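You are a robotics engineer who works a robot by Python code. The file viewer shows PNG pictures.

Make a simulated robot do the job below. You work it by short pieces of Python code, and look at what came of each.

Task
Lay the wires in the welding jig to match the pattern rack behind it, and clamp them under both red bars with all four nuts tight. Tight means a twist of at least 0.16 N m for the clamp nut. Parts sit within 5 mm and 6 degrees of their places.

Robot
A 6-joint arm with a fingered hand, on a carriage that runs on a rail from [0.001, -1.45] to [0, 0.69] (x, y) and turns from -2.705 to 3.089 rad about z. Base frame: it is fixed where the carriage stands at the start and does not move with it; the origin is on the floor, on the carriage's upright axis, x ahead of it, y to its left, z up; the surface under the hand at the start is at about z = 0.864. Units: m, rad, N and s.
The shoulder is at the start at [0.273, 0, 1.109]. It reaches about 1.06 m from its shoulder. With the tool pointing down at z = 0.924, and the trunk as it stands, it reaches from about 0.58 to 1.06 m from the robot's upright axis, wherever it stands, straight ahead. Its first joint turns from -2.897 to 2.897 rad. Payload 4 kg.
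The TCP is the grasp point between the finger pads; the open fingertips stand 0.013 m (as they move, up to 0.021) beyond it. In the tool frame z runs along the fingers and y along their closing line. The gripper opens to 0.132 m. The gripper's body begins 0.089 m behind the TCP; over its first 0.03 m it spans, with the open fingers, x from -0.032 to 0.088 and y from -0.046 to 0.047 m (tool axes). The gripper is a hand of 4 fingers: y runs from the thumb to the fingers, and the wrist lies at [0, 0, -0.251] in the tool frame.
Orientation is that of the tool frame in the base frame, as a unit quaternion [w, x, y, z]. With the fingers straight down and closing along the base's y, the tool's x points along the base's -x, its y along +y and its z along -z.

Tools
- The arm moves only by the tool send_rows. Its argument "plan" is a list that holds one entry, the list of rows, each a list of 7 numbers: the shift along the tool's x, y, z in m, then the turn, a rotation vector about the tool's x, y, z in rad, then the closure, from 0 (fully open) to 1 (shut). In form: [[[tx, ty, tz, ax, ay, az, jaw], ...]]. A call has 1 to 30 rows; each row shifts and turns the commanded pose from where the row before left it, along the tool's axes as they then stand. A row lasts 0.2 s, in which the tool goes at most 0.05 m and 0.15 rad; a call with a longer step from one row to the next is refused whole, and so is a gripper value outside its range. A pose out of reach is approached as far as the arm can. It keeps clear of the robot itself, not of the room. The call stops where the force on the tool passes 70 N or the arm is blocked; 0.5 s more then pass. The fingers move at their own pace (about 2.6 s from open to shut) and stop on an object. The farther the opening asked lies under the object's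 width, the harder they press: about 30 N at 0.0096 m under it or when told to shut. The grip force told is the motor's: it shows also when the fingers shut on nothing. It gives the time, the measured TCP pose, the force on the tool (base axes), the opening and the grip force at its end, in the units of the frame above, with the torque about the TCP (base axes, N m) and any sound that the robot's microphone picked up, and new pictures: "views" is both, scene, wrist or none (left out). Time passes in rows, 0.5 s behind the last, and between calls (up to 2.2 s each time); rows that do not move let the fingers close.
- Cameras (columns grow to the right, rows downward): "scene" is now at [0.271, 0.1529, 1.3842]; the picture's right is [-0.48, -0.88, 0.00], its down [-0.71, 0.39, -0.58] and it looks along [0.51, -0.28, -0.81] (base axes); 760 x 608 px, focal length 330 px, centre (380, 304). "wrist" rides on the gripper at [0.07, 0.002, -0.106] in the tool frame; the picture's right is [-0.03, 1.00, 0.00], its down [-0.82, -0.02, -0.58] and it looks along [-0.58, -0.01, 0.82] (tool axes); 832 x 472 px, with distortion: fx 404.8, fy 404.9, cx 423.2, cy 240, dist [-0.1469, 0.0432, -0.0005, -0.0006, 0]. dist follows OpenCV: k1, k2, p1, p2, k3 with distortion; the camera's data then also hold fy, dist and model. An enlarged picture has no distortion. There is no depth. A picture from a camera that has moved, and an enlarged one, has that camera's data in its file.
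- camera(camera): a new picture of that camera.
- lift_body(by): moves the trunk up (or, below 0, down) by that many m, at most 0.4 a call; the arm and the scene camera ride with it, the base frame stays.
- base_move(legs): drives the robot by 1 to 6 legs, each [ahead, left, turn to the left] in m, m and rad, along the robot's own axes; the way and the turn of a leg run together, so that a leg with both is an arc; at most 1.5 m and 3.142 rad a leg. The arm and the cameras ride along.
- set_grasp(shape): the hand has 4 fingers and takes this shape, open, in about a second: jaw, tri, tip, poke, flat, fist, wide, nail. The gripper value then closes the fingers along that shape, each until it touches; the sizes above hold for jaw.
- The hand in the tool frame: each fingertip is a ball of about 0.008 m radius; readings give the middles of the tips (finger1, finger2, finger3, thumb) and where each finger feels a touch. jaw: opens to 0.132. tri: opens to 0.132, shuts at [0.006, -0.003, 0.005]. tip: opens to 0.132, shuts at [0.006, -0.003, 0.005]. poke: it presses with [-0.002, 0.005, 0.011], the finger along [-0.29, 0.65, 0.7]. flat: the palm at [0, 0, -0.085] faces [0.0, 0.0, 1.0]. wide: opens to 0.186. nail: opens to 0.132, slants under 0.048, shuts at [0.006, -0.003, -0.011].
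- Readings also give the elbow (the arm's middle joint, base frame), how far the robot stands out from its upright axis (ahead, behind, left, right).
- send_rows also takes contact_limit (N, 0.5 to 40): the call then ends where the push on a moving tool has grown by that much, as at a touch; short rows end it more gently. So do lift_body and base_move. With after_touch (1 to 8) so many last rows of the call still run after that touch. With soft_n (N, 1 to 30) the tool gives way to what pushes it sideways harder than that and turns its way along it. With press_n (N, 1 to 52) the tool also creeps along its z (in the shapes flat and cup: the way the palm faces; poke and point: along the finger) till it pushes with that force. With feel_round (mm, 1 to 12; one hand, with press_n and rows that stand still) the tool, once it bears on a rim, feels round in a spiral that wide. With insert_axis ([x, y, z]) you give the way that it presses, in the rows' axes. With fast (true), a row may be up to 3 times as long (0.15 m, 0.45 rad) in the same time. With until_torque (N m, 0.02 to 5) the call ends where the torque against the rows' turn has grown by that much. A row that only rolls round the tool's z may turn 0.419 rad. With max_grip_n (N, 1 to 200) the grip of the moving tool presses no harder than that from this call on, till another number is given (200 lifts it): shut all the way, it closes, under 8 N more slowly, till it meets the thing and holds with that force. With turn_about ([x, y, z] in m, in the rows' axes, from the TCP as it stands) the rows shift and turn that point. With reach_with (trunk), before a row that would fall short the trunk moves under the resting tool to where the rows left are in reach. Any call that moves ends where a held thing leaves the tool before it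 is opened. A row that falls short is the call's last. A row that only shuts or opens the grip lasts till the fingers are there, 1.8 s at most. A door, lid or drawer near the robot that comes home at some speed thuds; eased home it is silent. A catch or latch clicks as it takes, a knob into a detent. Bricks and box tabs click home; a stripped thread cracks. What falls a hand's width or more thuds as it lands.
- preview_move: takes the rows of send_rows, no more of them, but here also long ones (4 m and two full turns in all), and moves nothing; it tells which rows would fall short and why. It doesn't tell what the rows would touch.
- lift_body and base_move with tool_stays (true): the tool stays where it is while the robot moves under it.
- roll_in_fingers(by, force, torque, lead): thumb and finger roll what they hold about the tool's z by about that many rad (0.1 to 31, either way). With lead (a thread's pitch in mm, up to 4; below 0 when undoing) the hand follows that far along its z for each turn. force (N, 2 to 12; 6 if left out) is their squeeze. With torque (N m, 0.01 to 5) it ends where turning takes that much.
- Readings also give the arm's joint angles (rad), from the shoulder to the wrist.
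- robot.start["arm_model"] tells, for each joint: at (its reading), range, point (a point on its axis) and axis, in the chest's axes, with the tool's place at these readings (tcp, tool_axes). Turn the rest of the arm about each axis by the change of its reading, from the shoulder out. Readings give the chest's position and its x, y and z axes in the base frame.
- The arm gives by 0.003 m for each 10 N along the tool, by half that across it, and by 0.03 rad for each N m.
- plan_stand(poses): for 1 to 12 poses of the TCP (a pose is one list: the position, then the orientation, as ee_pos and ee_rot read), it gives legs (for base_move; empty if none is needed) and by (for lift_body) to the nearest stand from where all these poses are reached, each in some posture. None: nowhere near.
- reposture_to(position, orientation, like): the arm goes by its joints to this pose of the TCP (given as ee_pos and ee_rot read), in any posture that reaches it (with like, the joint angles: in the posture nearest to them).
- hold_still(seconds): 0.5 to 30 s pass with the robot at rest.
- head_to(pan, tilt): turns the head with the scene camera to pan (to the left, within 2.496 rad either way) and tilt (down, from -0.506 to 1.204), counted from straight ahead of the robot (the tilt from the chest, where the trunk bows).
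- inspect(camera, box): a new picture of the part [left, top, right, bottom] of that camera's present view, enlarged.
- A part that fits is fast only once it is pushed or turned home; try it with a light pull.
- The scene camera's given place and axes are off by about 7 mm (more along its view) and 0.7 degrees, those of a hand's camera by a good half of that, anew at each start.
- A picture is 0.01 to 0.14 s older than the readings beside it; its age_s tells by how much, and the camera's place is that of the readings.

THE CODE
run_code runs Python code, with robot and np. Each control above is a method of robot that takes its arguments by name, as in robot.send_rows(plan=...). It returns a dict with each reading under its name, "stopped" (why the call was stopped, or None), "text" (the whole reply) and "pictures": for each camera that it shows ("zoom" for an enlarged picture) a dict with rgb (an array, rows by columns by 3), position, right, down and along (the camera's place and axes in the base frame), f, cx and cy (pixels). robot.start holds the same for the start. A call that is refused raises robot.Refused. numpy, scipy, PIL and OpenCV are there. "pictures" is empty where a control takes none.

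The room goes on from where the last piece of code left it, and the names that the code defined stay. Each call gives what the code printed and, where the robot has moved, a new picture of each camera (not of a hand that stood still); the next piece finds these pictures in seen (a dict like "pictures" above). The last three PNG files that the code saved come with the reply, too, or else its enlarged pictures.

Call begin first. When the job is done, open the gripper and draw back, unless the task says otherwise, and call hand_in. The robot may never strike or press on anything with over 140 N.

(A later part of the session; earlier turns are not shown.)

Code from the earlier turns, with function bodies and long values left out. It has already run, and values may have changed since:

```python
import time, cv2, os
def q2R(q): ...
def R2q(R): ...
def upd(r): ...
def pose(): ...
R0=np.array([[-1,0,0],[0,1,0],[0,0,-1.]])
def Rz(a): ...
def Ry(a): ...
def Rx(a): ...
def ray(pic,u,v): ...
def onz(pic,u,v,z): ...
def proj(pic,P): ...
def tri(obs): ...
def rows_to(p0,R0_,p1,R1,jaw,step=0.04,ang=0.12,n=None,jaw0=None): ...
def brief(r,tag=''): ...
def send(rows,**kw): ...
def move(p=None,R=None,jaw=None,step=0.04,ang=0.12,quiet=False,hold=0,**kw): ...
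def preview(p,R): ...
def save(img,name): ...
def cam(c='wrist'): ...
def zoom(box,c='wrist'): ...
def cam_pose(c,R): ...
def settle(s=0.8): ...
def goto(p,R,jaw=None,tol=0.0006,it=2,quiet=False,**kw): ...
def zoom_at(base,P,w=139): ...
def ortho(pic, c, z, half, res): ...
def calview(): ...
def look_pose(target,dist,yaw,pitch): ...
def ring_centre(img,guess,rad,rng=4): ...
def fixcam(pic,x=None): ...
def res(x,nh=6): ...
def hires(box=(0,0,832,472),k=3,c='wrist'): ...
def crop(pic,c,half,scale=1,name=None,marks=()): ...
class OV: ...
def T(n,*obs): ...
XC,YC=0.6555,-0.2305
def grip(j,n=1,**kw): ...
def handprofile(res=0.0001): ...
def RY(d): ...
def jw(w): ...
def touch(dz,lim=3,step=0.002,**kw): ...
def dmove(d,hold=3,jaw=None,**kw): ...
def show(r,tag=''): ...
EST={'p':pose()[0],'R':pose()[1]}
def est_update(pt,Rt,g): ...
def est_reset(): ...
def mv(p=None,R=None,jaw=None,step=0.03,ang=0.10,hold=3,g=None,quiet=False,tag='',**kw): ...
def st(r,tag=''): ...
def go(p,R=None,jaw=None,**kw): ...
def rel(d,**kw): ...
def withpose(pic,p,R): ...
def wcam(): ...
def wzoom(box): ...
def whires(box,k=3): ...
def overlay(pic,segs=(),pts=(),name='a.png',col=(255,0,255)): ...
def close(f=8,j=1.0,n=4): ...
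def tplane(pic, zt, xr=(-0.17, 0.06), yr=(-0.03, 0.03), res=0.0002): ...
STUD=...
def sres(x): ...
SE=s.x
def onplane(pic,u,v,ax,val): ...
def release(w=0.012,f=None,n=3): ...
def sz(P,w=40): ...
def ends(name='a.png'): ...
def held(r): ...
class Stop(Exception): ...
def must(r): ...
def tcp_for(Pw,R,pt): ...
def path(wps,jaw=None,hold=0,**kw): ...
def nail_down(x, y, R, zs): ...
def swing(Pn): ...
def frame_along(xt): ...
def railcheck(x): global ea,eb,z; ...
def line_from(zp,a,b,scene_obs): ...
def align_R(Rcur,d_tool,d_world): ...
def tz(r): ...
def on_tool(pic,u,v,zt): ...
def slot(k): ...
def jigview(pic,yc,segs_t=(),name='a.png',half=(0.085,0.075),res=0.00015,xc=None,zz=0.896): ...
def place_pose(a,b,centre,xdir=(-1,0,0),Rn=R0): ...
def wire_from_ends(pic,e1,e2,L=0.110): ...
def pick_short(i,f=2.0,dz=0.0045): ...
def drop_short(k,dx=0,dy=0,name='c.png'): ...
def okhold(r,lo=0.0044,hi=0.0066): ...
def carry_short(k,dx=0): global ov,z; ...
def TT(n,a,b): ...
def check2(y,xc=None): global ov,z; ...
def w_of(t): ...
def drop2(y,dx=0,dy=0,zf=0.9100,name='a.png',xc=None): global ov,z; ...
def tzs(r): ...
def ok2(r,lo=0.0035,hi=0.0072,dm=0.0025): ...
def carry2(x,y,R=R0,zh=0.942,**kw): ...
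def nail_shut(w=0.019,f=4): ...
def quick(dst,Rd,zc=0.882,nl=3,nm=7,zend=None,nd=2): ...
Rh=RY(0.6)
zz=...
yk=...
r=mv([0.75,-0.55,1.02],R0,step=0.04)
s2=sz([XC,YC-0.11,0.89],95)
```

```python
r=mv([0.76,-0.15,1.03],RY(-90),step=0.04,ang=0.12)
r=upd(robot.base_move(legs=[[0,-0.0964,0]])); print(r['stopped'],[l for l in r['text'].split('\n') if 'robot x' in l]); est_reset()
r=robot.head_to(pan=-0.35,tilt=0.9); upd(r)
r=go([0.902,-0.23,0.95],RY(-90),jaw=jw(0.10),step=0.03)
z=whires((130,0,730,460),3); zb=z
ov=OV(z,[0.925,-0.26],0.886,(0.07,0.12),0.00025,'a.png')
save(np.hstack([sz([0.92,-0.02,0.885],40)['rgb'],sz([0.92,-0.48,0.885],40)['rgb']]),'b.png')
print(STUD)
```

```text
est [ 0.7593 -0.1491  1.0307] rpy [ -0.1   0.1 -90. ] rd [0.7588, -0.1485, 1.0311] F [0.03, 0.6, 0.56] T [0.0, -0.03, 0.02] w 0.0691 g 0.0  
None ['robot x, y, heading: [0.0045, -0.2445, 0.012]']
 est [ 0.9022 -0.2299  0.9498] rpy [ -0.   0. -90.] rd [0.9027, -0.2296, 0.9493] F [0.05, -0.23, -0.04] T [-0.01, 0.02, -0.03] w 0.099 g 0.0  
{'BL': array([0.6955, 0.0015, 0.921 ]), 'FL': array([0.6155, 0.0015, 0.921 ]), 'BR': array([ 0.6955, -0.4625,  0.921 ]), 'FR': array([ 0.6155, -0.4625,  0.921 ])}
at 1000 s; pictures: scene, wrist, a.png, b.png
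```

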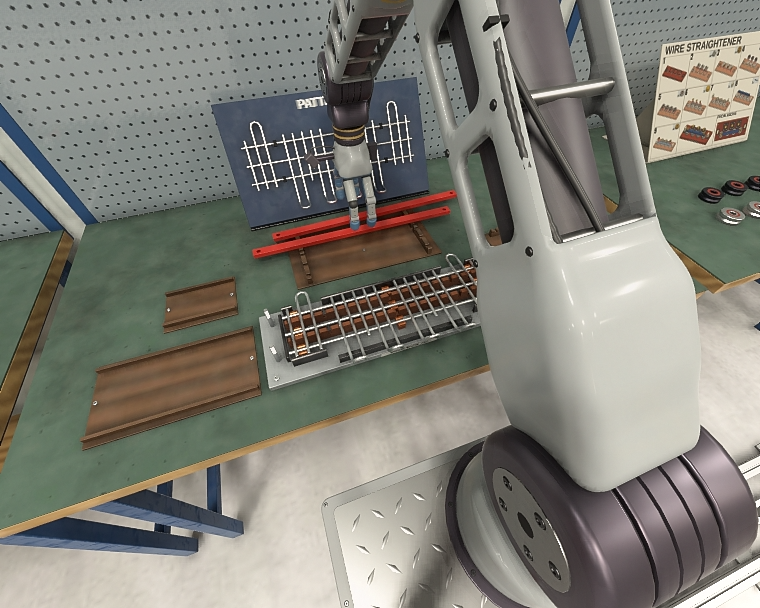

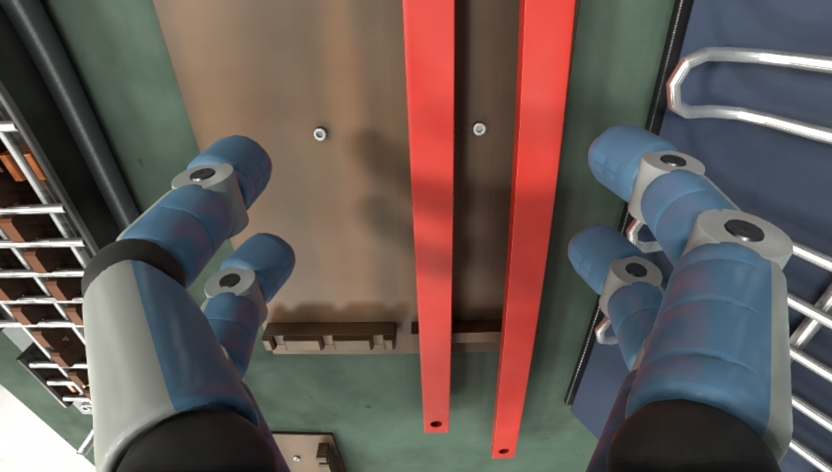

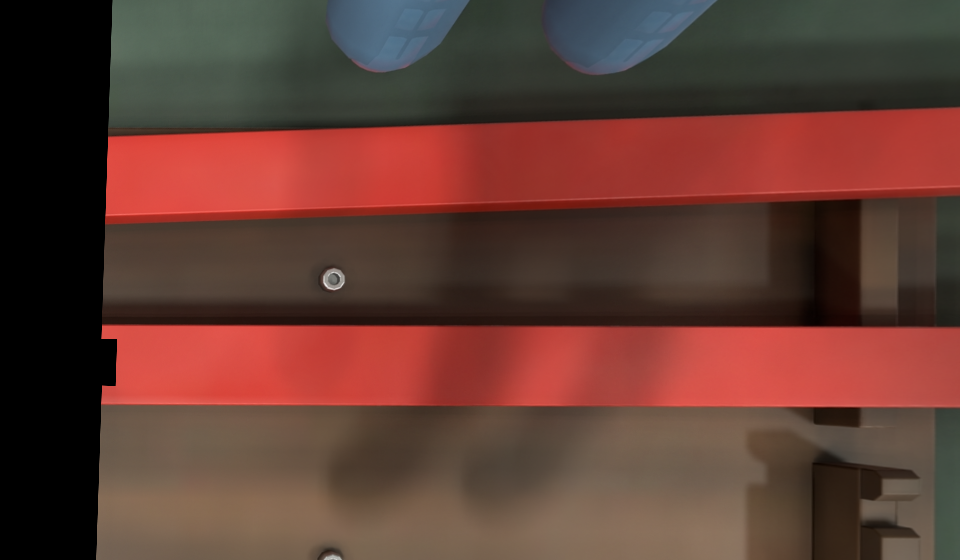

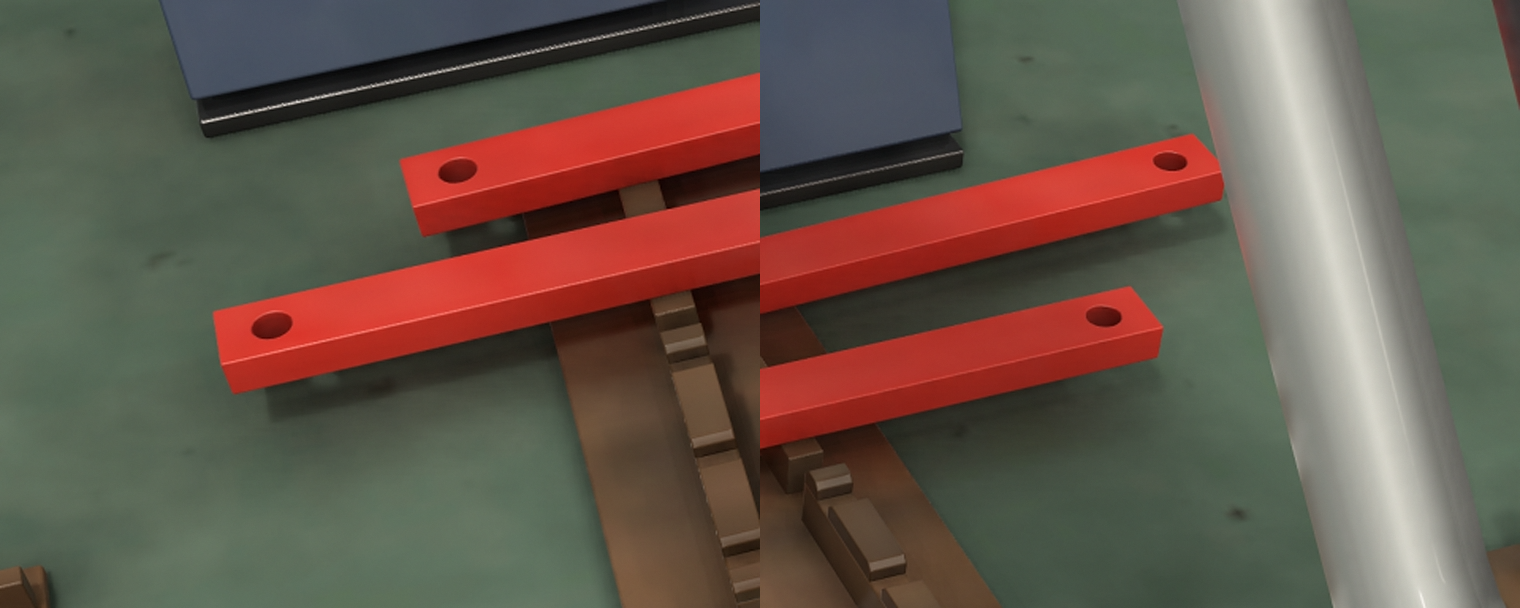

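```python
r=mv([0.85,-0.23,0.99],RY(-90),jaw=jw(0.03),step=0.03,hold=0,quiet=True)
r=go([0.6955,YC,0.95],RY(-90),step=0.03)
sL=sz([XC,YC+0.232,0.915],33); sR=sz([XC,YC-0.232,0.915],33)
save(np.hstack([overlay(sL,pts=list(STUD.values()),name=None),overlay(sR,pts=list(STUD.values()),name=None)]),'b.png')
print(sL['position'])
```

```text
est [ 0.6958 -0.2304  0.9498] rpy [ -0.   0. -90.] rd [0.6967, -0.23, 0.949] F [0.28, 0.11, 0.23] T [-0.03, -0.01, 0.0] w 0.0291 g 0.1  
[ 0.2593 -0.0942  1.377 ]
at 1004 s; pictures: scene, wrist, b.png
```

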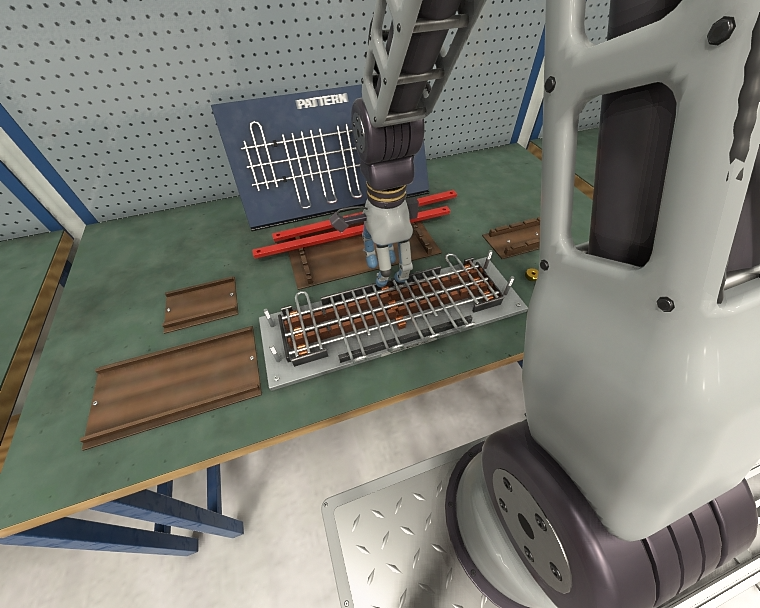

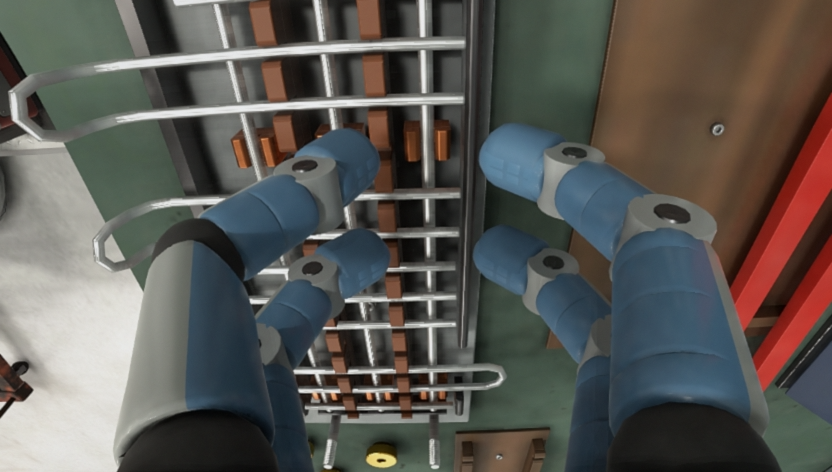

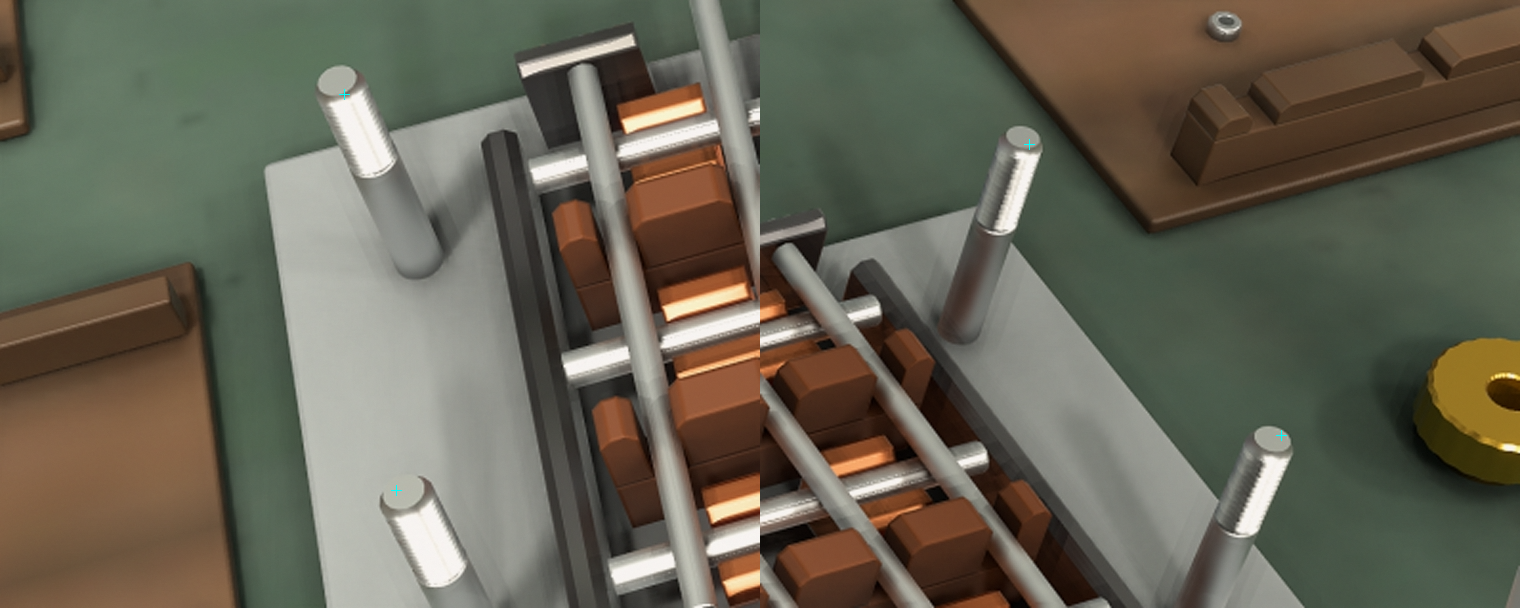

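```python
sL0,sR0=sL,sR
def studshot(names,tag):
    out=[]
    for n in names:
        w_=wcam(); u,v=proj(w_,STUD[n])[0]
        if not(45<u<787 and 30<v<442): out.append(np.zeros((300,300,3),np.uint8)); continue
        zz=wzoom([u-45,v-28,u+45,v+28]); o=OV(zz,STUD[n][:2],0.921,(0.0075,0.0075),0.00005); SV[(n,tag)]=(zz,o)
        im=o.im.copy(); cv2.drawMarker(im,(150,150),(255,0,255),cv2.MARKER_CROSS,9,1); cv2.putText(im,n+tag,(3,15),0,0.5,(255,255,0),1); out.append(im)
    return out
SV={}; rowsim=[]
r=mv([0.68,YC,0.975],RY(-90),jaw=jw(0.11),quiet=True)
for names,ys in ((('BR','FR'),YC-0.232),(('BL','FL'),YC+0.232)):
    ims=[]
    r=go([XC,ys+0.03,0.965],RY(-90),step=0.035,quiet=True); ims+=studshot(names,'a')
    r=go([XC,ys-0.045,0.965],RY(-90),step=0.035,quiet=True); ims+=studshot(names,'b')
    rowsim.append(np.hstack(ims))
save(np.vstack(rowsim),'a.png')
```

```text
at 1018 s; pictures: scene, wrist, a.png
```

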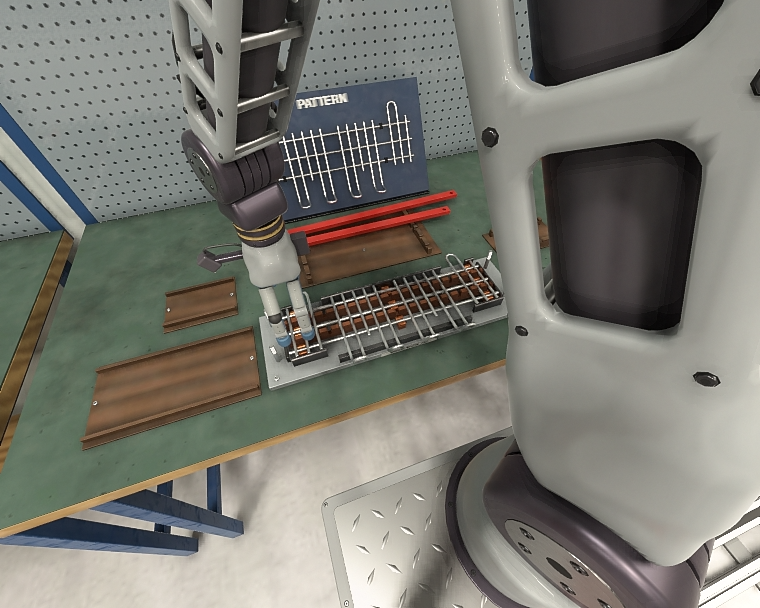

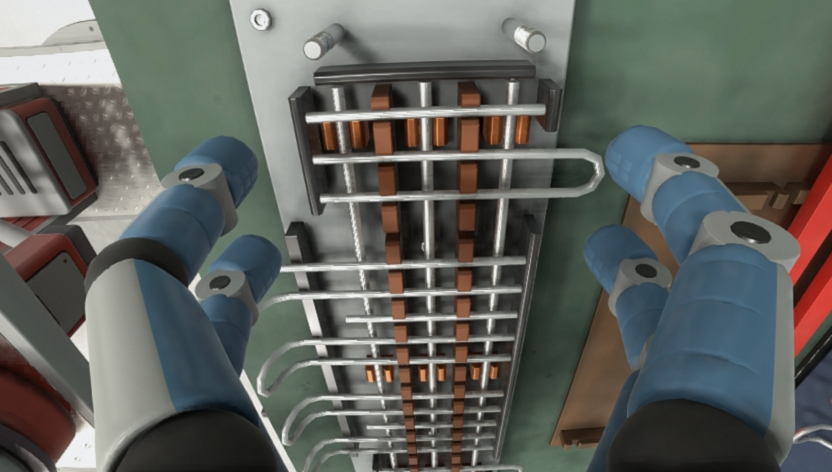

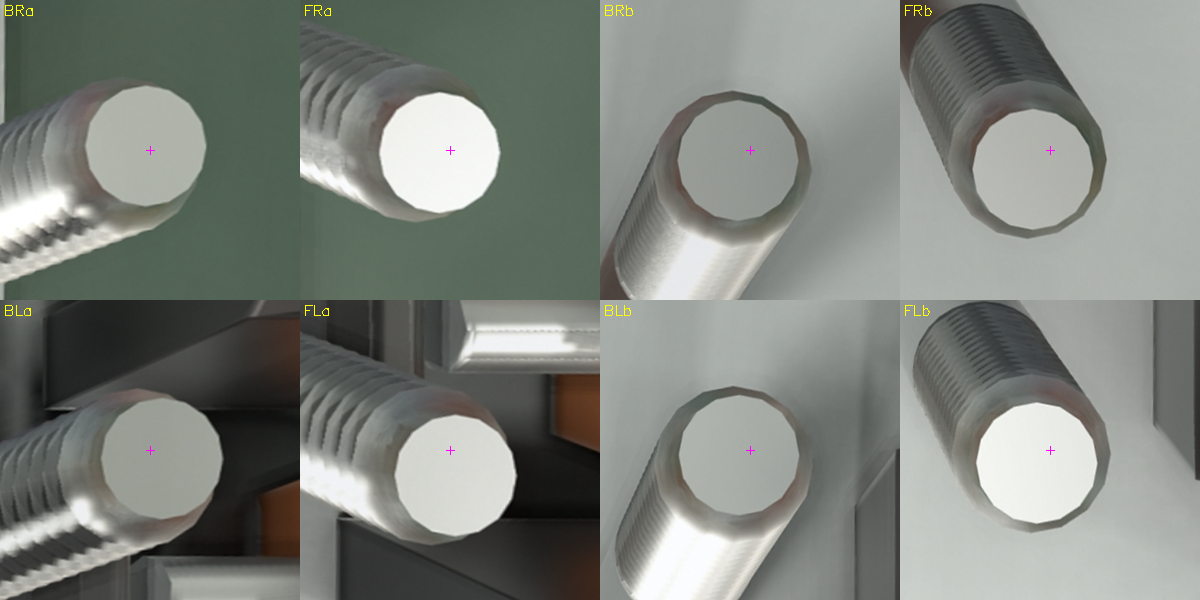

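```python
for n,p in dict(BR=(0.6952,-0.4618),FR=(0.6152,-0.4618),BL=(0.6952,0.0020),FL=(0.6152,0.0020)).items(): STUD[n]=np.array([p[0],p[1],0.9218])
print({k:sL0[k] for k in sL0 if k!='rgb'}); print({k:sR0[k] for k in sR0 if k!='rgb'})
r=mv([0.70,-0.10,0.99],RY(-90),jaw=jw(0.04),step=0.03,hold=0,quiet=True)
r=mv([0.9025,-0.23,0.96],RY(-90),step=0.03,hold=0,quiet=True)
r=go([0.9025,-0.23,0.915],RY(-90),jaw=jw(0.026),step=0.012)
z=whires((200,0,660,472),3)
ov=OV(z,[0.92,-0.24],0.886,(0.045,0.09),0.0002,'a.png')
print(onz(zb,*proj(zb,[0.9,-0.46,0.886])[0],0.886))
c=crop(zb,[0.903,-0.462,0.886],(120,80),4,'b.png',marks=[[0.9019,-0.4619,0.886]])
```

```text
{'position': array([ 0.2593, -0.0942,  1.377 ]), 'right': array([-0.3136, -0.9486, -0.0413]), 'down': array([-0.7101,  0.2632, -0.653 ]), 'along': array([ 0.6303, -0.1755, -0.7562]), 'f': 3780.1, 'cx': 1653.4, 'cy': 11.5, 'age_s': 0.121}
{'position': array([ 0.2593, -0.0942,  1.377 ]), 'right': array([-0.3136, -0.9486, -0.0413]), 'down': array([-0.7101,  0.2632, -0.653 ]), 'along': array([ 0.6303, -0.1755, -0.7562]), 'f': 3780.1, 'cx': -1008.1, 'cy': 745.7, 'age_s': 0.121}
 est [ 0.902  -0.2299  0.9148] rpy [ -0.   -0.1 -90. ] rd [0.9007, -0.2297, 0.9143] F [0.12, -0.04, -0.03] T [0.0, -0.02, 0.03] w 0.025 g 0.1  
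[ 0.9   -0.46   0.886]
at 1024 s; pictures: scene, wrist, a.png, b.png
```

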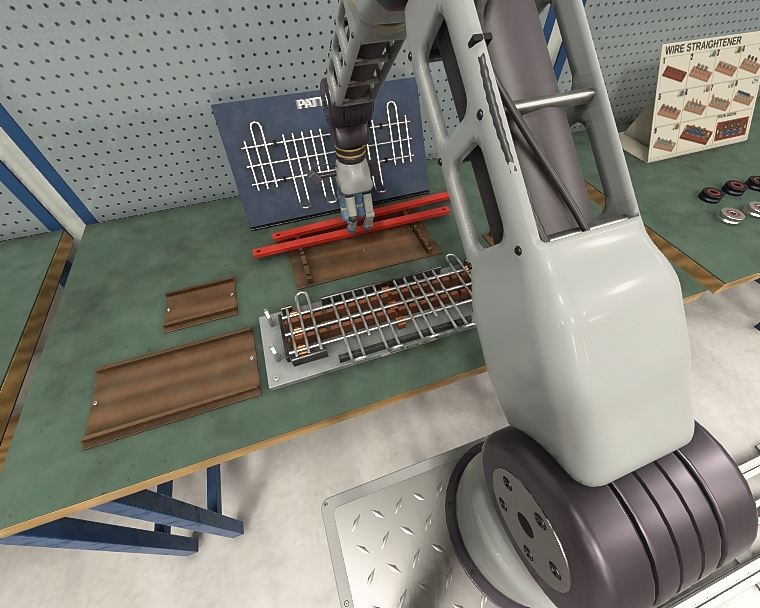

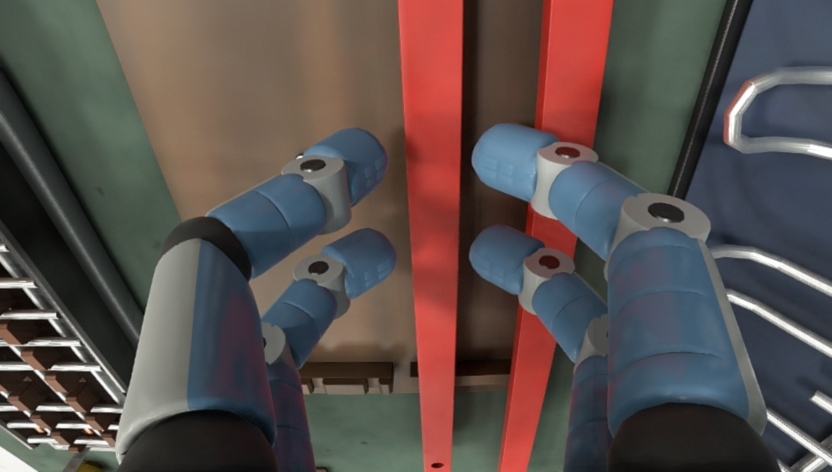

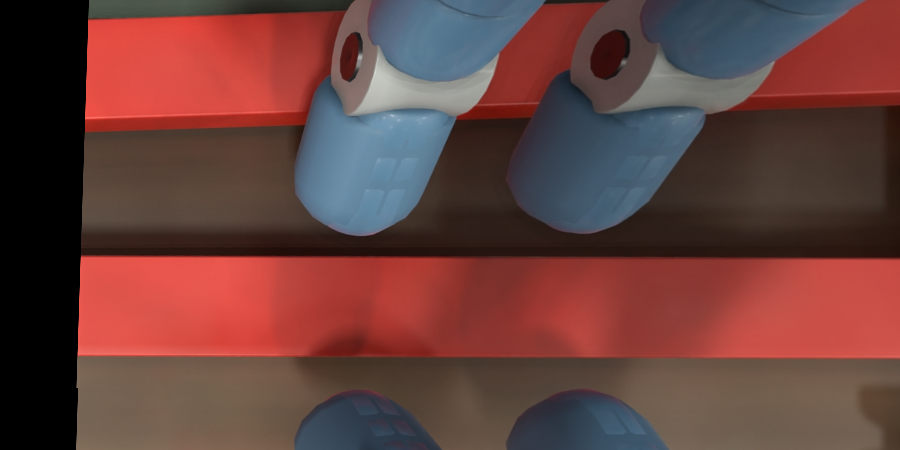

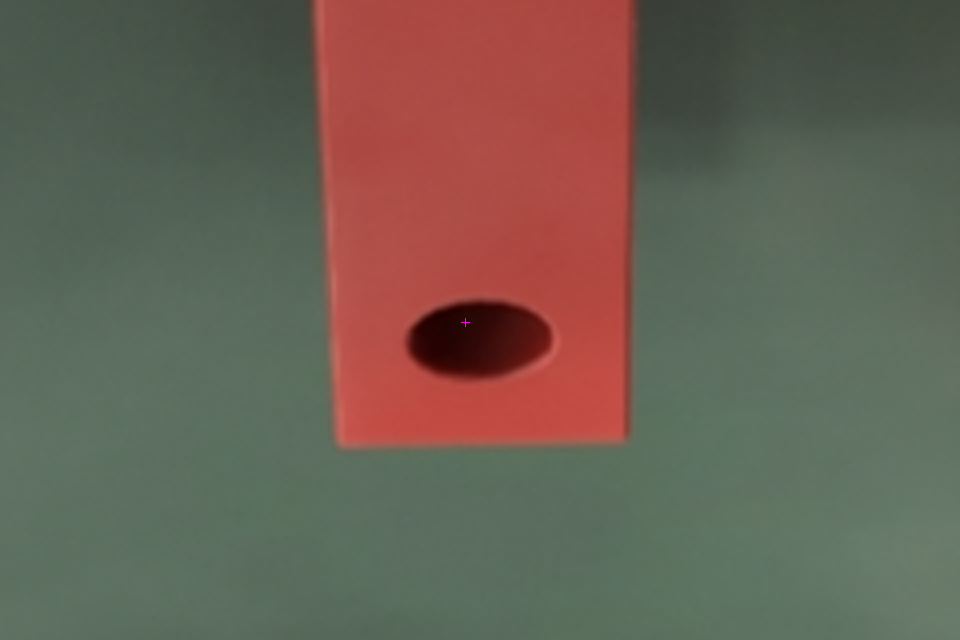

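```python
r=mv([0.9027,-0.2303,0.902],RY(-90),step=0.005,g=0.1,hold=1,contact_limit=3)
r=mv([0.9027,-0.2303,0.8868],RY(-90),step=0.002,g=0.1,hold=2,contact_limit=3)
z=whires((300,60,620,380),3); save(z['rgb'],'a.png')
s2=sz([0.91,-0.23,0.885],30); save(s2['rgb'],'c.png')
```

```text
est [ 0.9028 -0.2305  0.902 ] rpy [ -0.  -0. -90.] rd [0.9032, -0.2323, 0.9017] F [0.0, -0.7, 0.0] T [-0.01, -0.03, -0.01] w 0.025 g 0.1  
 est [ 0.9027 -0.2303  0.8868] rpy [ -0.  -0. -90.] rd [0.903, -0.2305, 0.8866] F [0.16, -0.04, -0.17] T [-0.01, 0.01, -0.01] w 0.025 g 0.0
at 1027 s; pictures: scene, wrist, a.png, c.png
```

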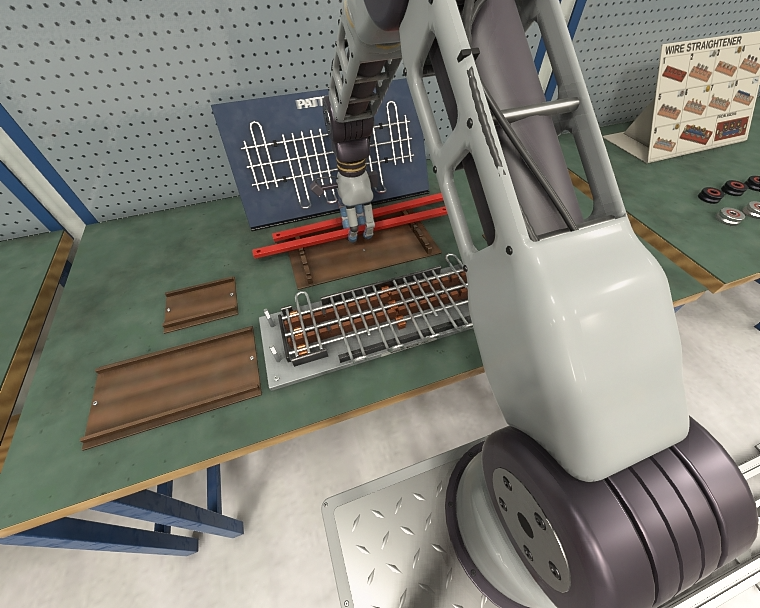

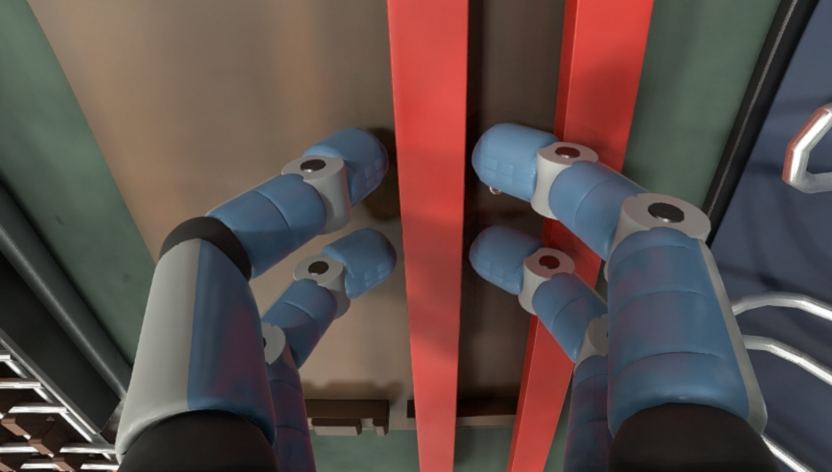

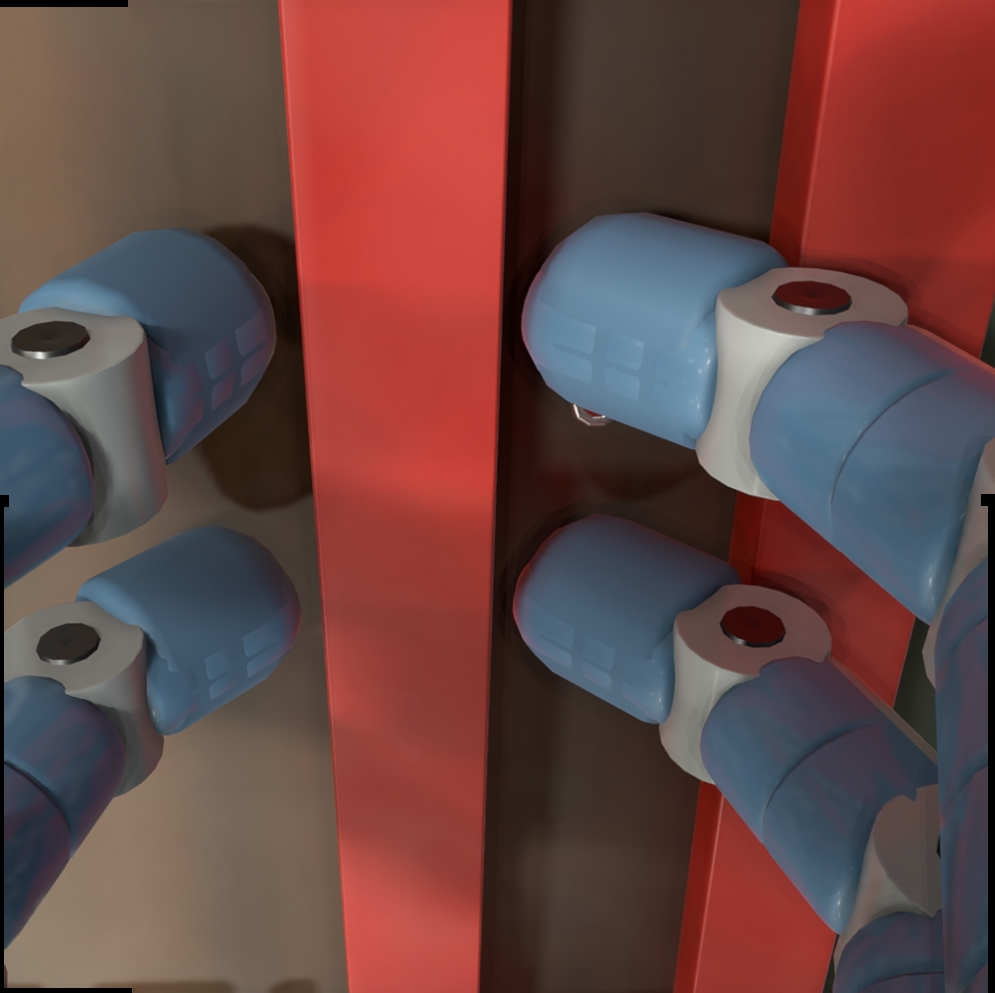

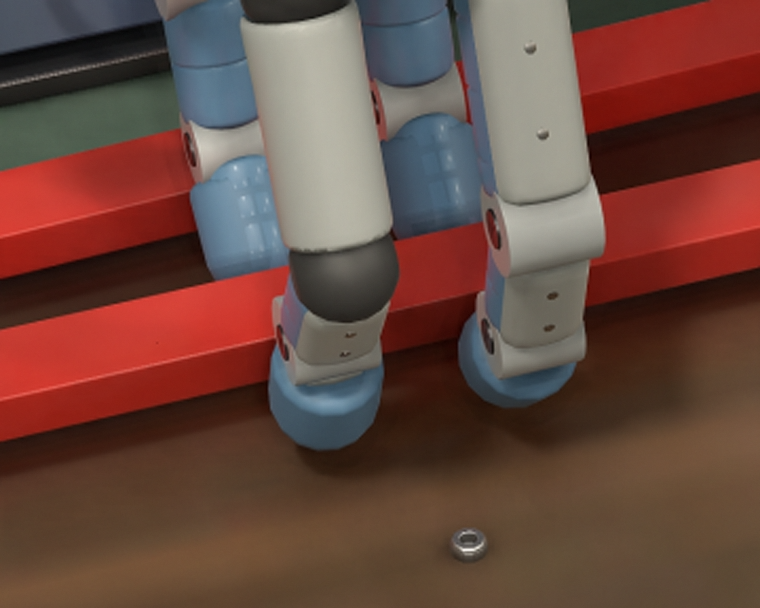

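```python
r0=settle(1.0); print(r0['text'])
r=close(25,j=1.0,n=6)
r=mv(EST['p']+[0,0,0.007],step=0.002,g=0,hold=2); print(r['fingertips'])
zA=wzoom((380,20,480,90))
r=settle(3.0); st(r); print([l for l in r['text'].split('\n') if 'mean' in l])
zB=wzoom((380,20,480,90))
def barw(p):
    im=p['rgb'].astype(float); red=im[...,0]-im[...,1]; rowm=red[red.shape[0]//2-10:red.shape[0]//2+10].mean(0)
    th=(rowm.max()+np.percentile(rowm,5))/2; i=np.where(rowm>th)[0]; return i.min(),i.max(),i.max()-i.min()
print(barw(zA),barw(zB))
save(np.hstack([sz([0.92,-0.02,0.885],40)['rgb'],sz([0.92,-0.48,0.885],40)['rgb']]),'b.png')
```

```text
t: 1028.1
ee_pos: [0.9031, -0.2305, 0.8868]
ee_rot: [0.001, 0.706, 0.708, -0.002]
contact_force: [-0.2, 0.3, -0.2]
mean force: [-0.1, 0.22, 0.04]
wrist_torque: [-0.03, -0.04, -0.03]
gripper_width: 0.025
grasp_force: 0.1
shape: jaw
fingertips: [[0.0176, 0.0211, 0.0046], [-0.0181, 0.0207, 0.0045], [-0.0178, -0.0217, 0.0047], [0.0195, -0.021, 0.0047]]
joint angles: [-0.019, 0.808, 0.0, 1.539, -0.005, 0.794, 0.023]
elbow: [0.608, -0.2329, 1.3721]
trunk travel left (down, up): [-0.425, 0.203]
robot x, y, heading: [0.0044, -0.245, 0.012]
stands out: [0.963, 0.3, 1.164, 1.436]
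chest position: [0.2726, -0.2435, 1.1095]
chest axes: [[1.0, 0.0028, 0.0], [-0.0028, 1.0, 0.0], [0.0, 0.0, 1.0]]
head pan, tilt: [-0.349, 0.901]
close est [ 0.9027 -0.2303  0.8868] rpy [ -0.  -0. -90.] rd [0.9024, -0.2319, 0.8862] F [-0.07, 0.04, -0.03] T [-0.03, 0.0, -0.03] w 0.0171 g 24.5 {'touch': [[0.0178, 0.0096, 0.0038], [-0.0185, 0.0102, 0.0041], [-0.0173, -0.0102, 0.0038], [0.0188, -0.0101, 0.004]]} 
[[0.018, 0.0145, 0.0035], [-0.0185, 0.015, 0.0035], [-0.0175, -0.0142, 0.0037], [0.019, -0.0142, 0.0039]]
 est [ 0.9027 -0.2303  0.8938] rpy [ -0.  -0. -90.] rd [0.902, -0.2323, 0.8953] F [0.6, 0.18, -2.44] T [-0.01, 0.01, 0.02] w 0.0171 g 24.4 {'touch': [[0.0178, 0.0098, 0.0034], [-0.018, 0.0104, 0.0033], [-0.0183, -0.0102, 0.0042], [0.0195, -0.0103, 0.0045]]} 
[[0.018, 0.0145, 0.0035], [-0.0185, 0.015, 0.0035], [-0.0175, -0.0142, 0.0037], [0.019, -0.0142, 0.0039]]
 est [ 0.9027 -0.2303  0.8938] rpy [ -0.  -0. -90.] rd [0.9021, -0.2323, 0.8956] F [-0.03, -0.11, -2.57] T [0.02, -0.03, 0.0] w 0.0171 g 25.4 {'touch': [[0.0181, 0.0103, 0.0036], [-0.0178, 0.01, 0.0036], [-0.0188, -0.0091, 0.0039], [0.0186, -0.01, 0.0039]]} 
['mean force: [-0.03, -0.11, -2.57]']
(np.int64(171), np.int64(662), np.int64(491)) (np.int64(171), np.int64(662), np.int64(491))
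at 1035 s; pictures: scene, wrist, b.png
```

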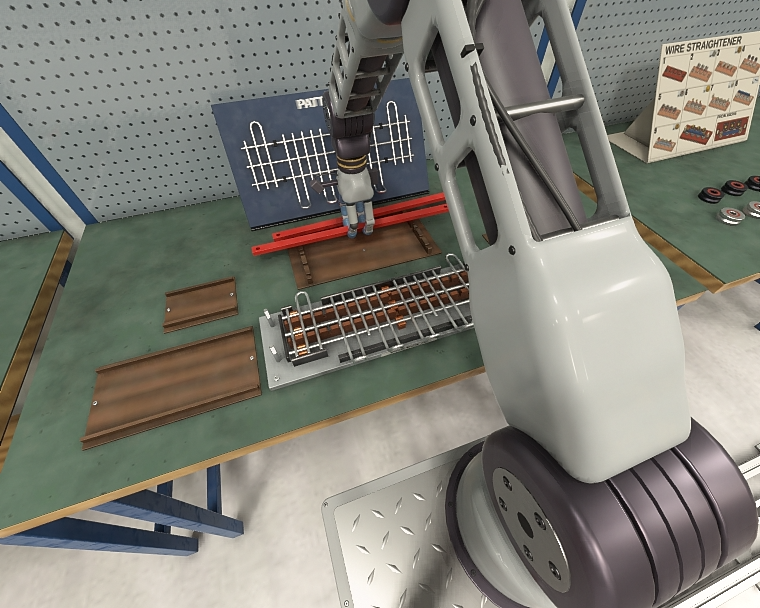

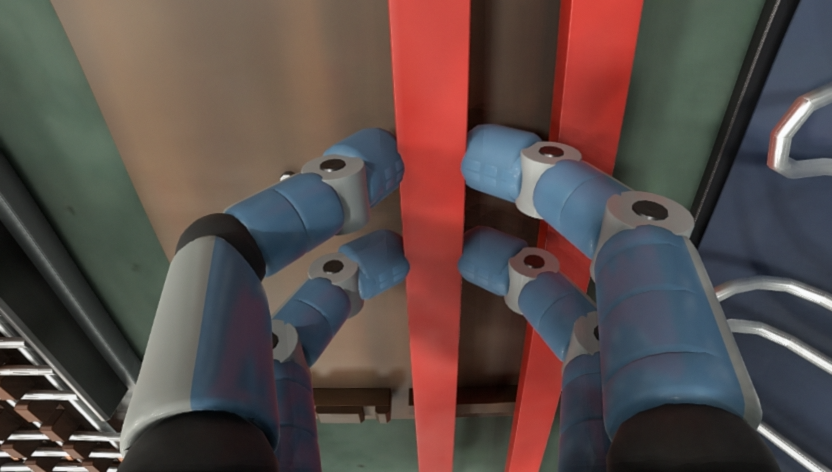

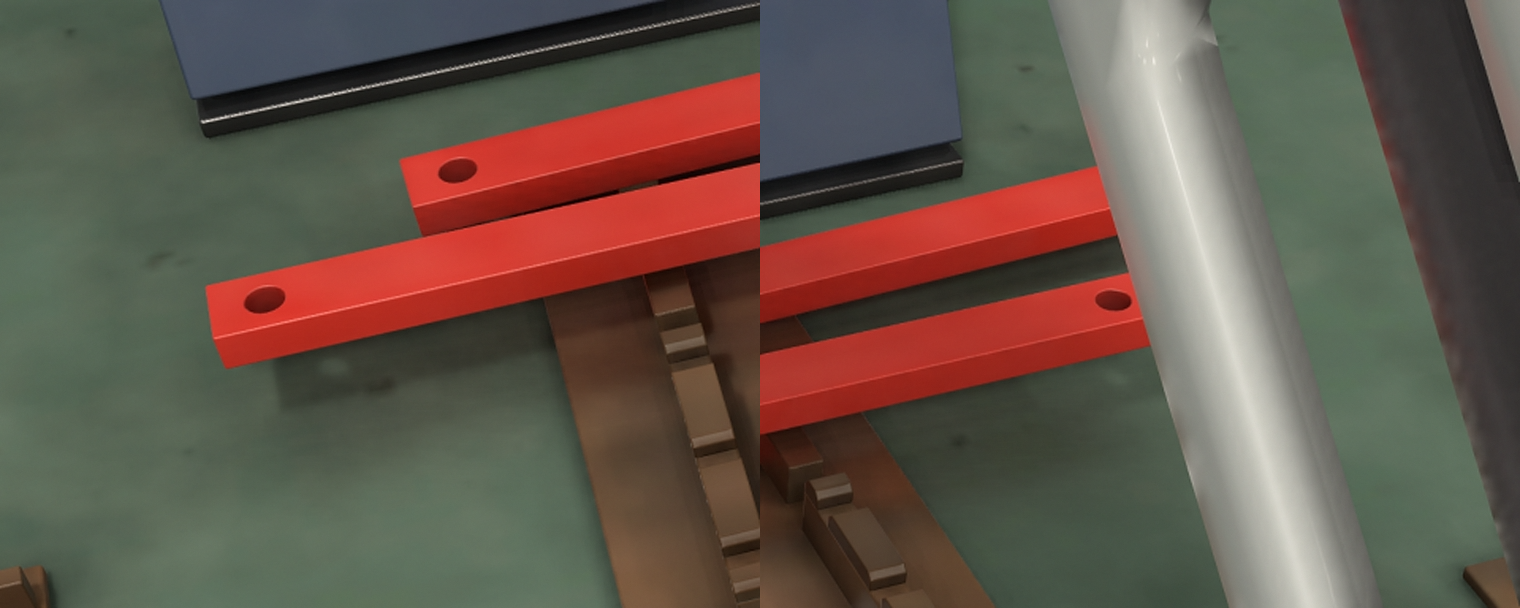

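```python
def boxof(p):
    k=p['f']/330.; l=380-p['cx']/k; t=304-p['cy']/k
    return l,t,l+p['rgb'].shape[1]/k,t+p['rgb'].shape[0]/k
print(boxof(sL0),boxof(sR0))
bL=[int(round(a)) for a in boxof(sL0)]; bR=[int(round(a)) for a in boxof(sR0)]
def sfix(ref,box):
    p=zoom(box,'scene'); q=dict(ref); q['rgb']=p['rgb']
    if abs(p['cx']-ref['cx'])>0.6 or abs(p['cy']-ref['cy'])>0.6: print('box differs',p['cx'],ref['cx'],p['cy'],ref['cy'])
    q.update(f=p['f'],cx=p['cx'],cy=p['cy']); return q
must(mv([0.89,-0.2303,0.96],RY(-90),step=0.01,hold=0,quiet=True))
must(mv([0.6952,-0.2299,0.96],RY(-90),step=0.02,hold=0,quiet=True))
r=go([0.6952,-0.2299,0.939],RY(-90),step=0.006)
sL=sfix(sL0,bL); sR=sfix(sR0,bR)
save(np.hstack([sL['rgb'],sR['rgb']]),'b.png')
z=whires((330,0,560,472),3)
ov=OV(z,[0.6952,-0.29],0.896,(0.035,0.15),0.0002,'a.png')
```

```text
(235.65937409063253, 302.99605830533585, 302.00682521626413, 356.0740192058411) (468.00640194703846, 238.90092854686384, 534.3538530726701, 291.9788894473691)
 est [ 0.6952 -0.2299  0.939 ] rpy [ -0.  -0. -90.] rd [0.6954, -0.2299, 0.9392] F [0.06, 0.38, -2.43] T [0.02, -0.01, 0.04] w 0.0167 g 24.9 {'touch': [[0.0183, 0.0098, 0.0041], [-0.018, 0.0099, 0.0039], [-0.018, -0.0102, 0.0035], [0.0188, -0.0103, 0.004]]}
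at 1043 s; pictures: scene, wrist, b.png, a.png
```

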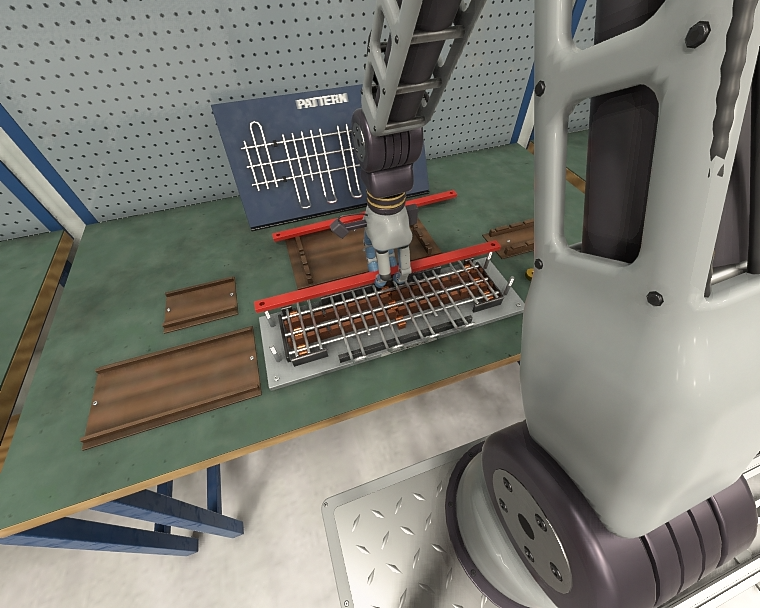

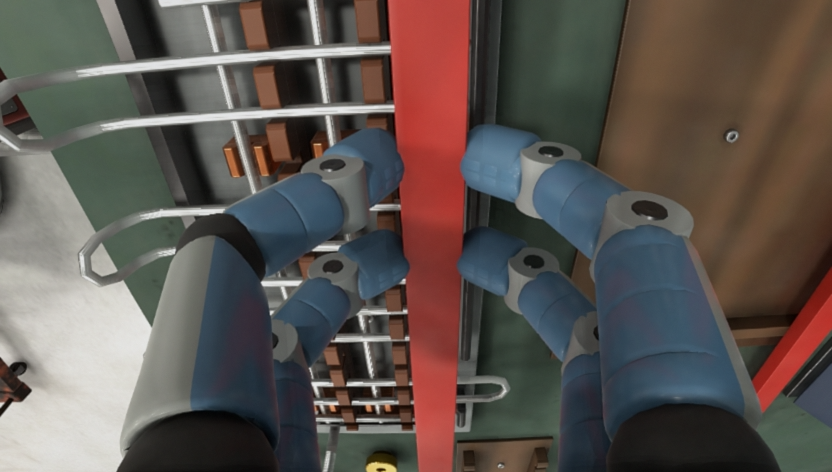

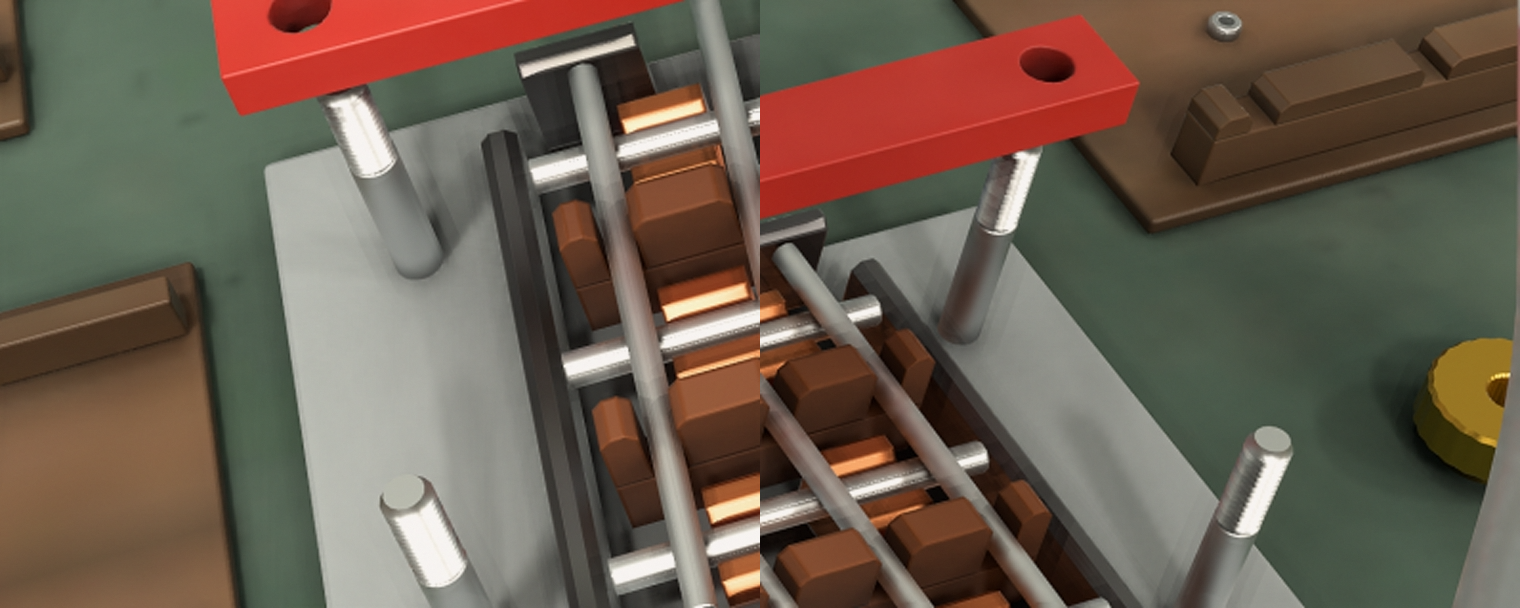

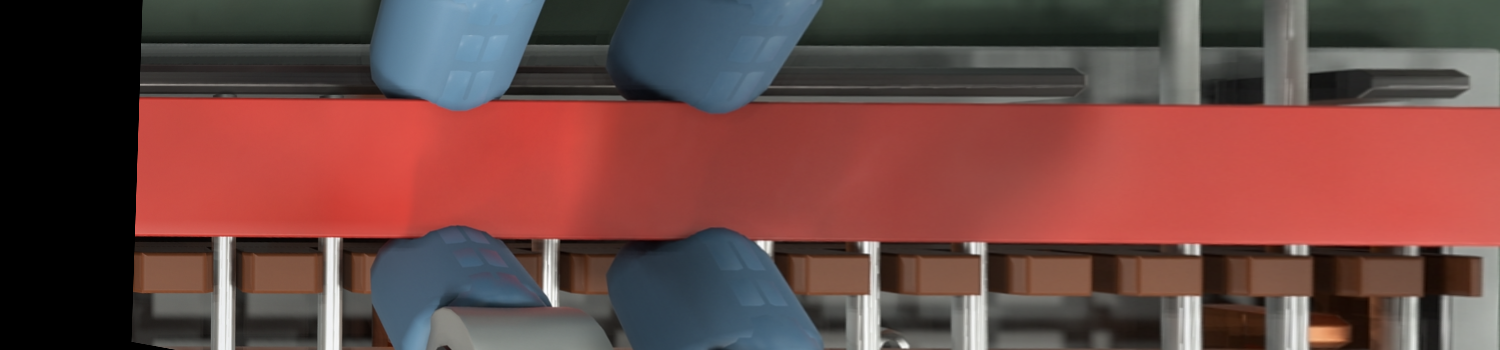

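```python
SPX={'BL':(338,79),'FL':(405,492),'BR':(262,138),'FR':(512,439)}
for n in SPX: 
    p=sL0 if n[1]=='L' else sR0; print(n,onz(p,*SPX[n],0.9218)-STUD[n])
def hoff(n,u,v,zt):
    p=sL0 if n[1]=='L' else sR0
    d=(onz(p,u,v,zt)-onz(p,*SPX[n],0.9218))*1000; d2=(onz(p,u,v,zt+0.001)-onz(p,u,v,zt))*1000
    print(n,'dx,dy mm',np.round(d[:2],2),'per +1mm z',np.round(d2[:2],2))
hoff('BL',299,12,0.9387); hoff('BR',287,65,0.9387)
```

```text
BL [ 0.0032 -0.      0.    ]
FL [-0.001  -0.0018  0.    ]
BR [0.0015 0.0004 0.    ]
FR [-0.0006  0.0019  0.    ]
BL dx,dy mm [-0.11  0.95] per +1mm z [-1.   -0.22]
BR dx,dy mm [-0.46 -0.67] per +1mm z [-1.    0.84]
at 1043 s; pictures: none, as the robot has not moved
```

```python
print(SE)
raw=cam('scene'); print({k:raw[k] for k in raw if k!='rgb'})
rawL=zoom(bL,'scene'); rawR=zoom(bR,'scene'); print({k:rawL[k] for k in rawL if k!='rgb'})
def up(p,c,h=60,s=5):
    return crop(p,c,(h,h),s)['rgb']
save(np.vstack([np.hstack([up(sL0,(338,79),40),up(sL0,(405,492),40),up(sL0,(420,255),40)]),np.hstack([up(sR0,(262,138),40),up(sR0,(512,439),40),up(sR0,(200,325),40)])]),'a.png')
```

```text
[ 0.0187  0.0169  0.0006  0.0411 -0.0495  0.0049]
{'position': array([ 0.2778, -0.081 ,  1.388 ]), 'right': array([-0.3402, -0.9404,  0.    ]), 'down': array([-0.7368,  0.2665, -0.6214]), 'along': array([ 0.5843, -0.2114, -0.7835]), 'f': 329.5, 'cx': 380.0, 'cy': 304.0, 'age_s': 0.114}
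{'position': array([ 0.2778, -0.081 ,  1.388 ]), 'right': array([-0.3402, -0.9404,  0.    ]), 'down': array([-0.7368,  0.2665, -0.6214]), 'along': array([ 0.5843, -0.2114, -0.7835]), 'f': 3780.1, 'cx': 1653.4, 'cy': 11.5, 'age_s': 0.114}
at 1043 s; pictures: a.png
```

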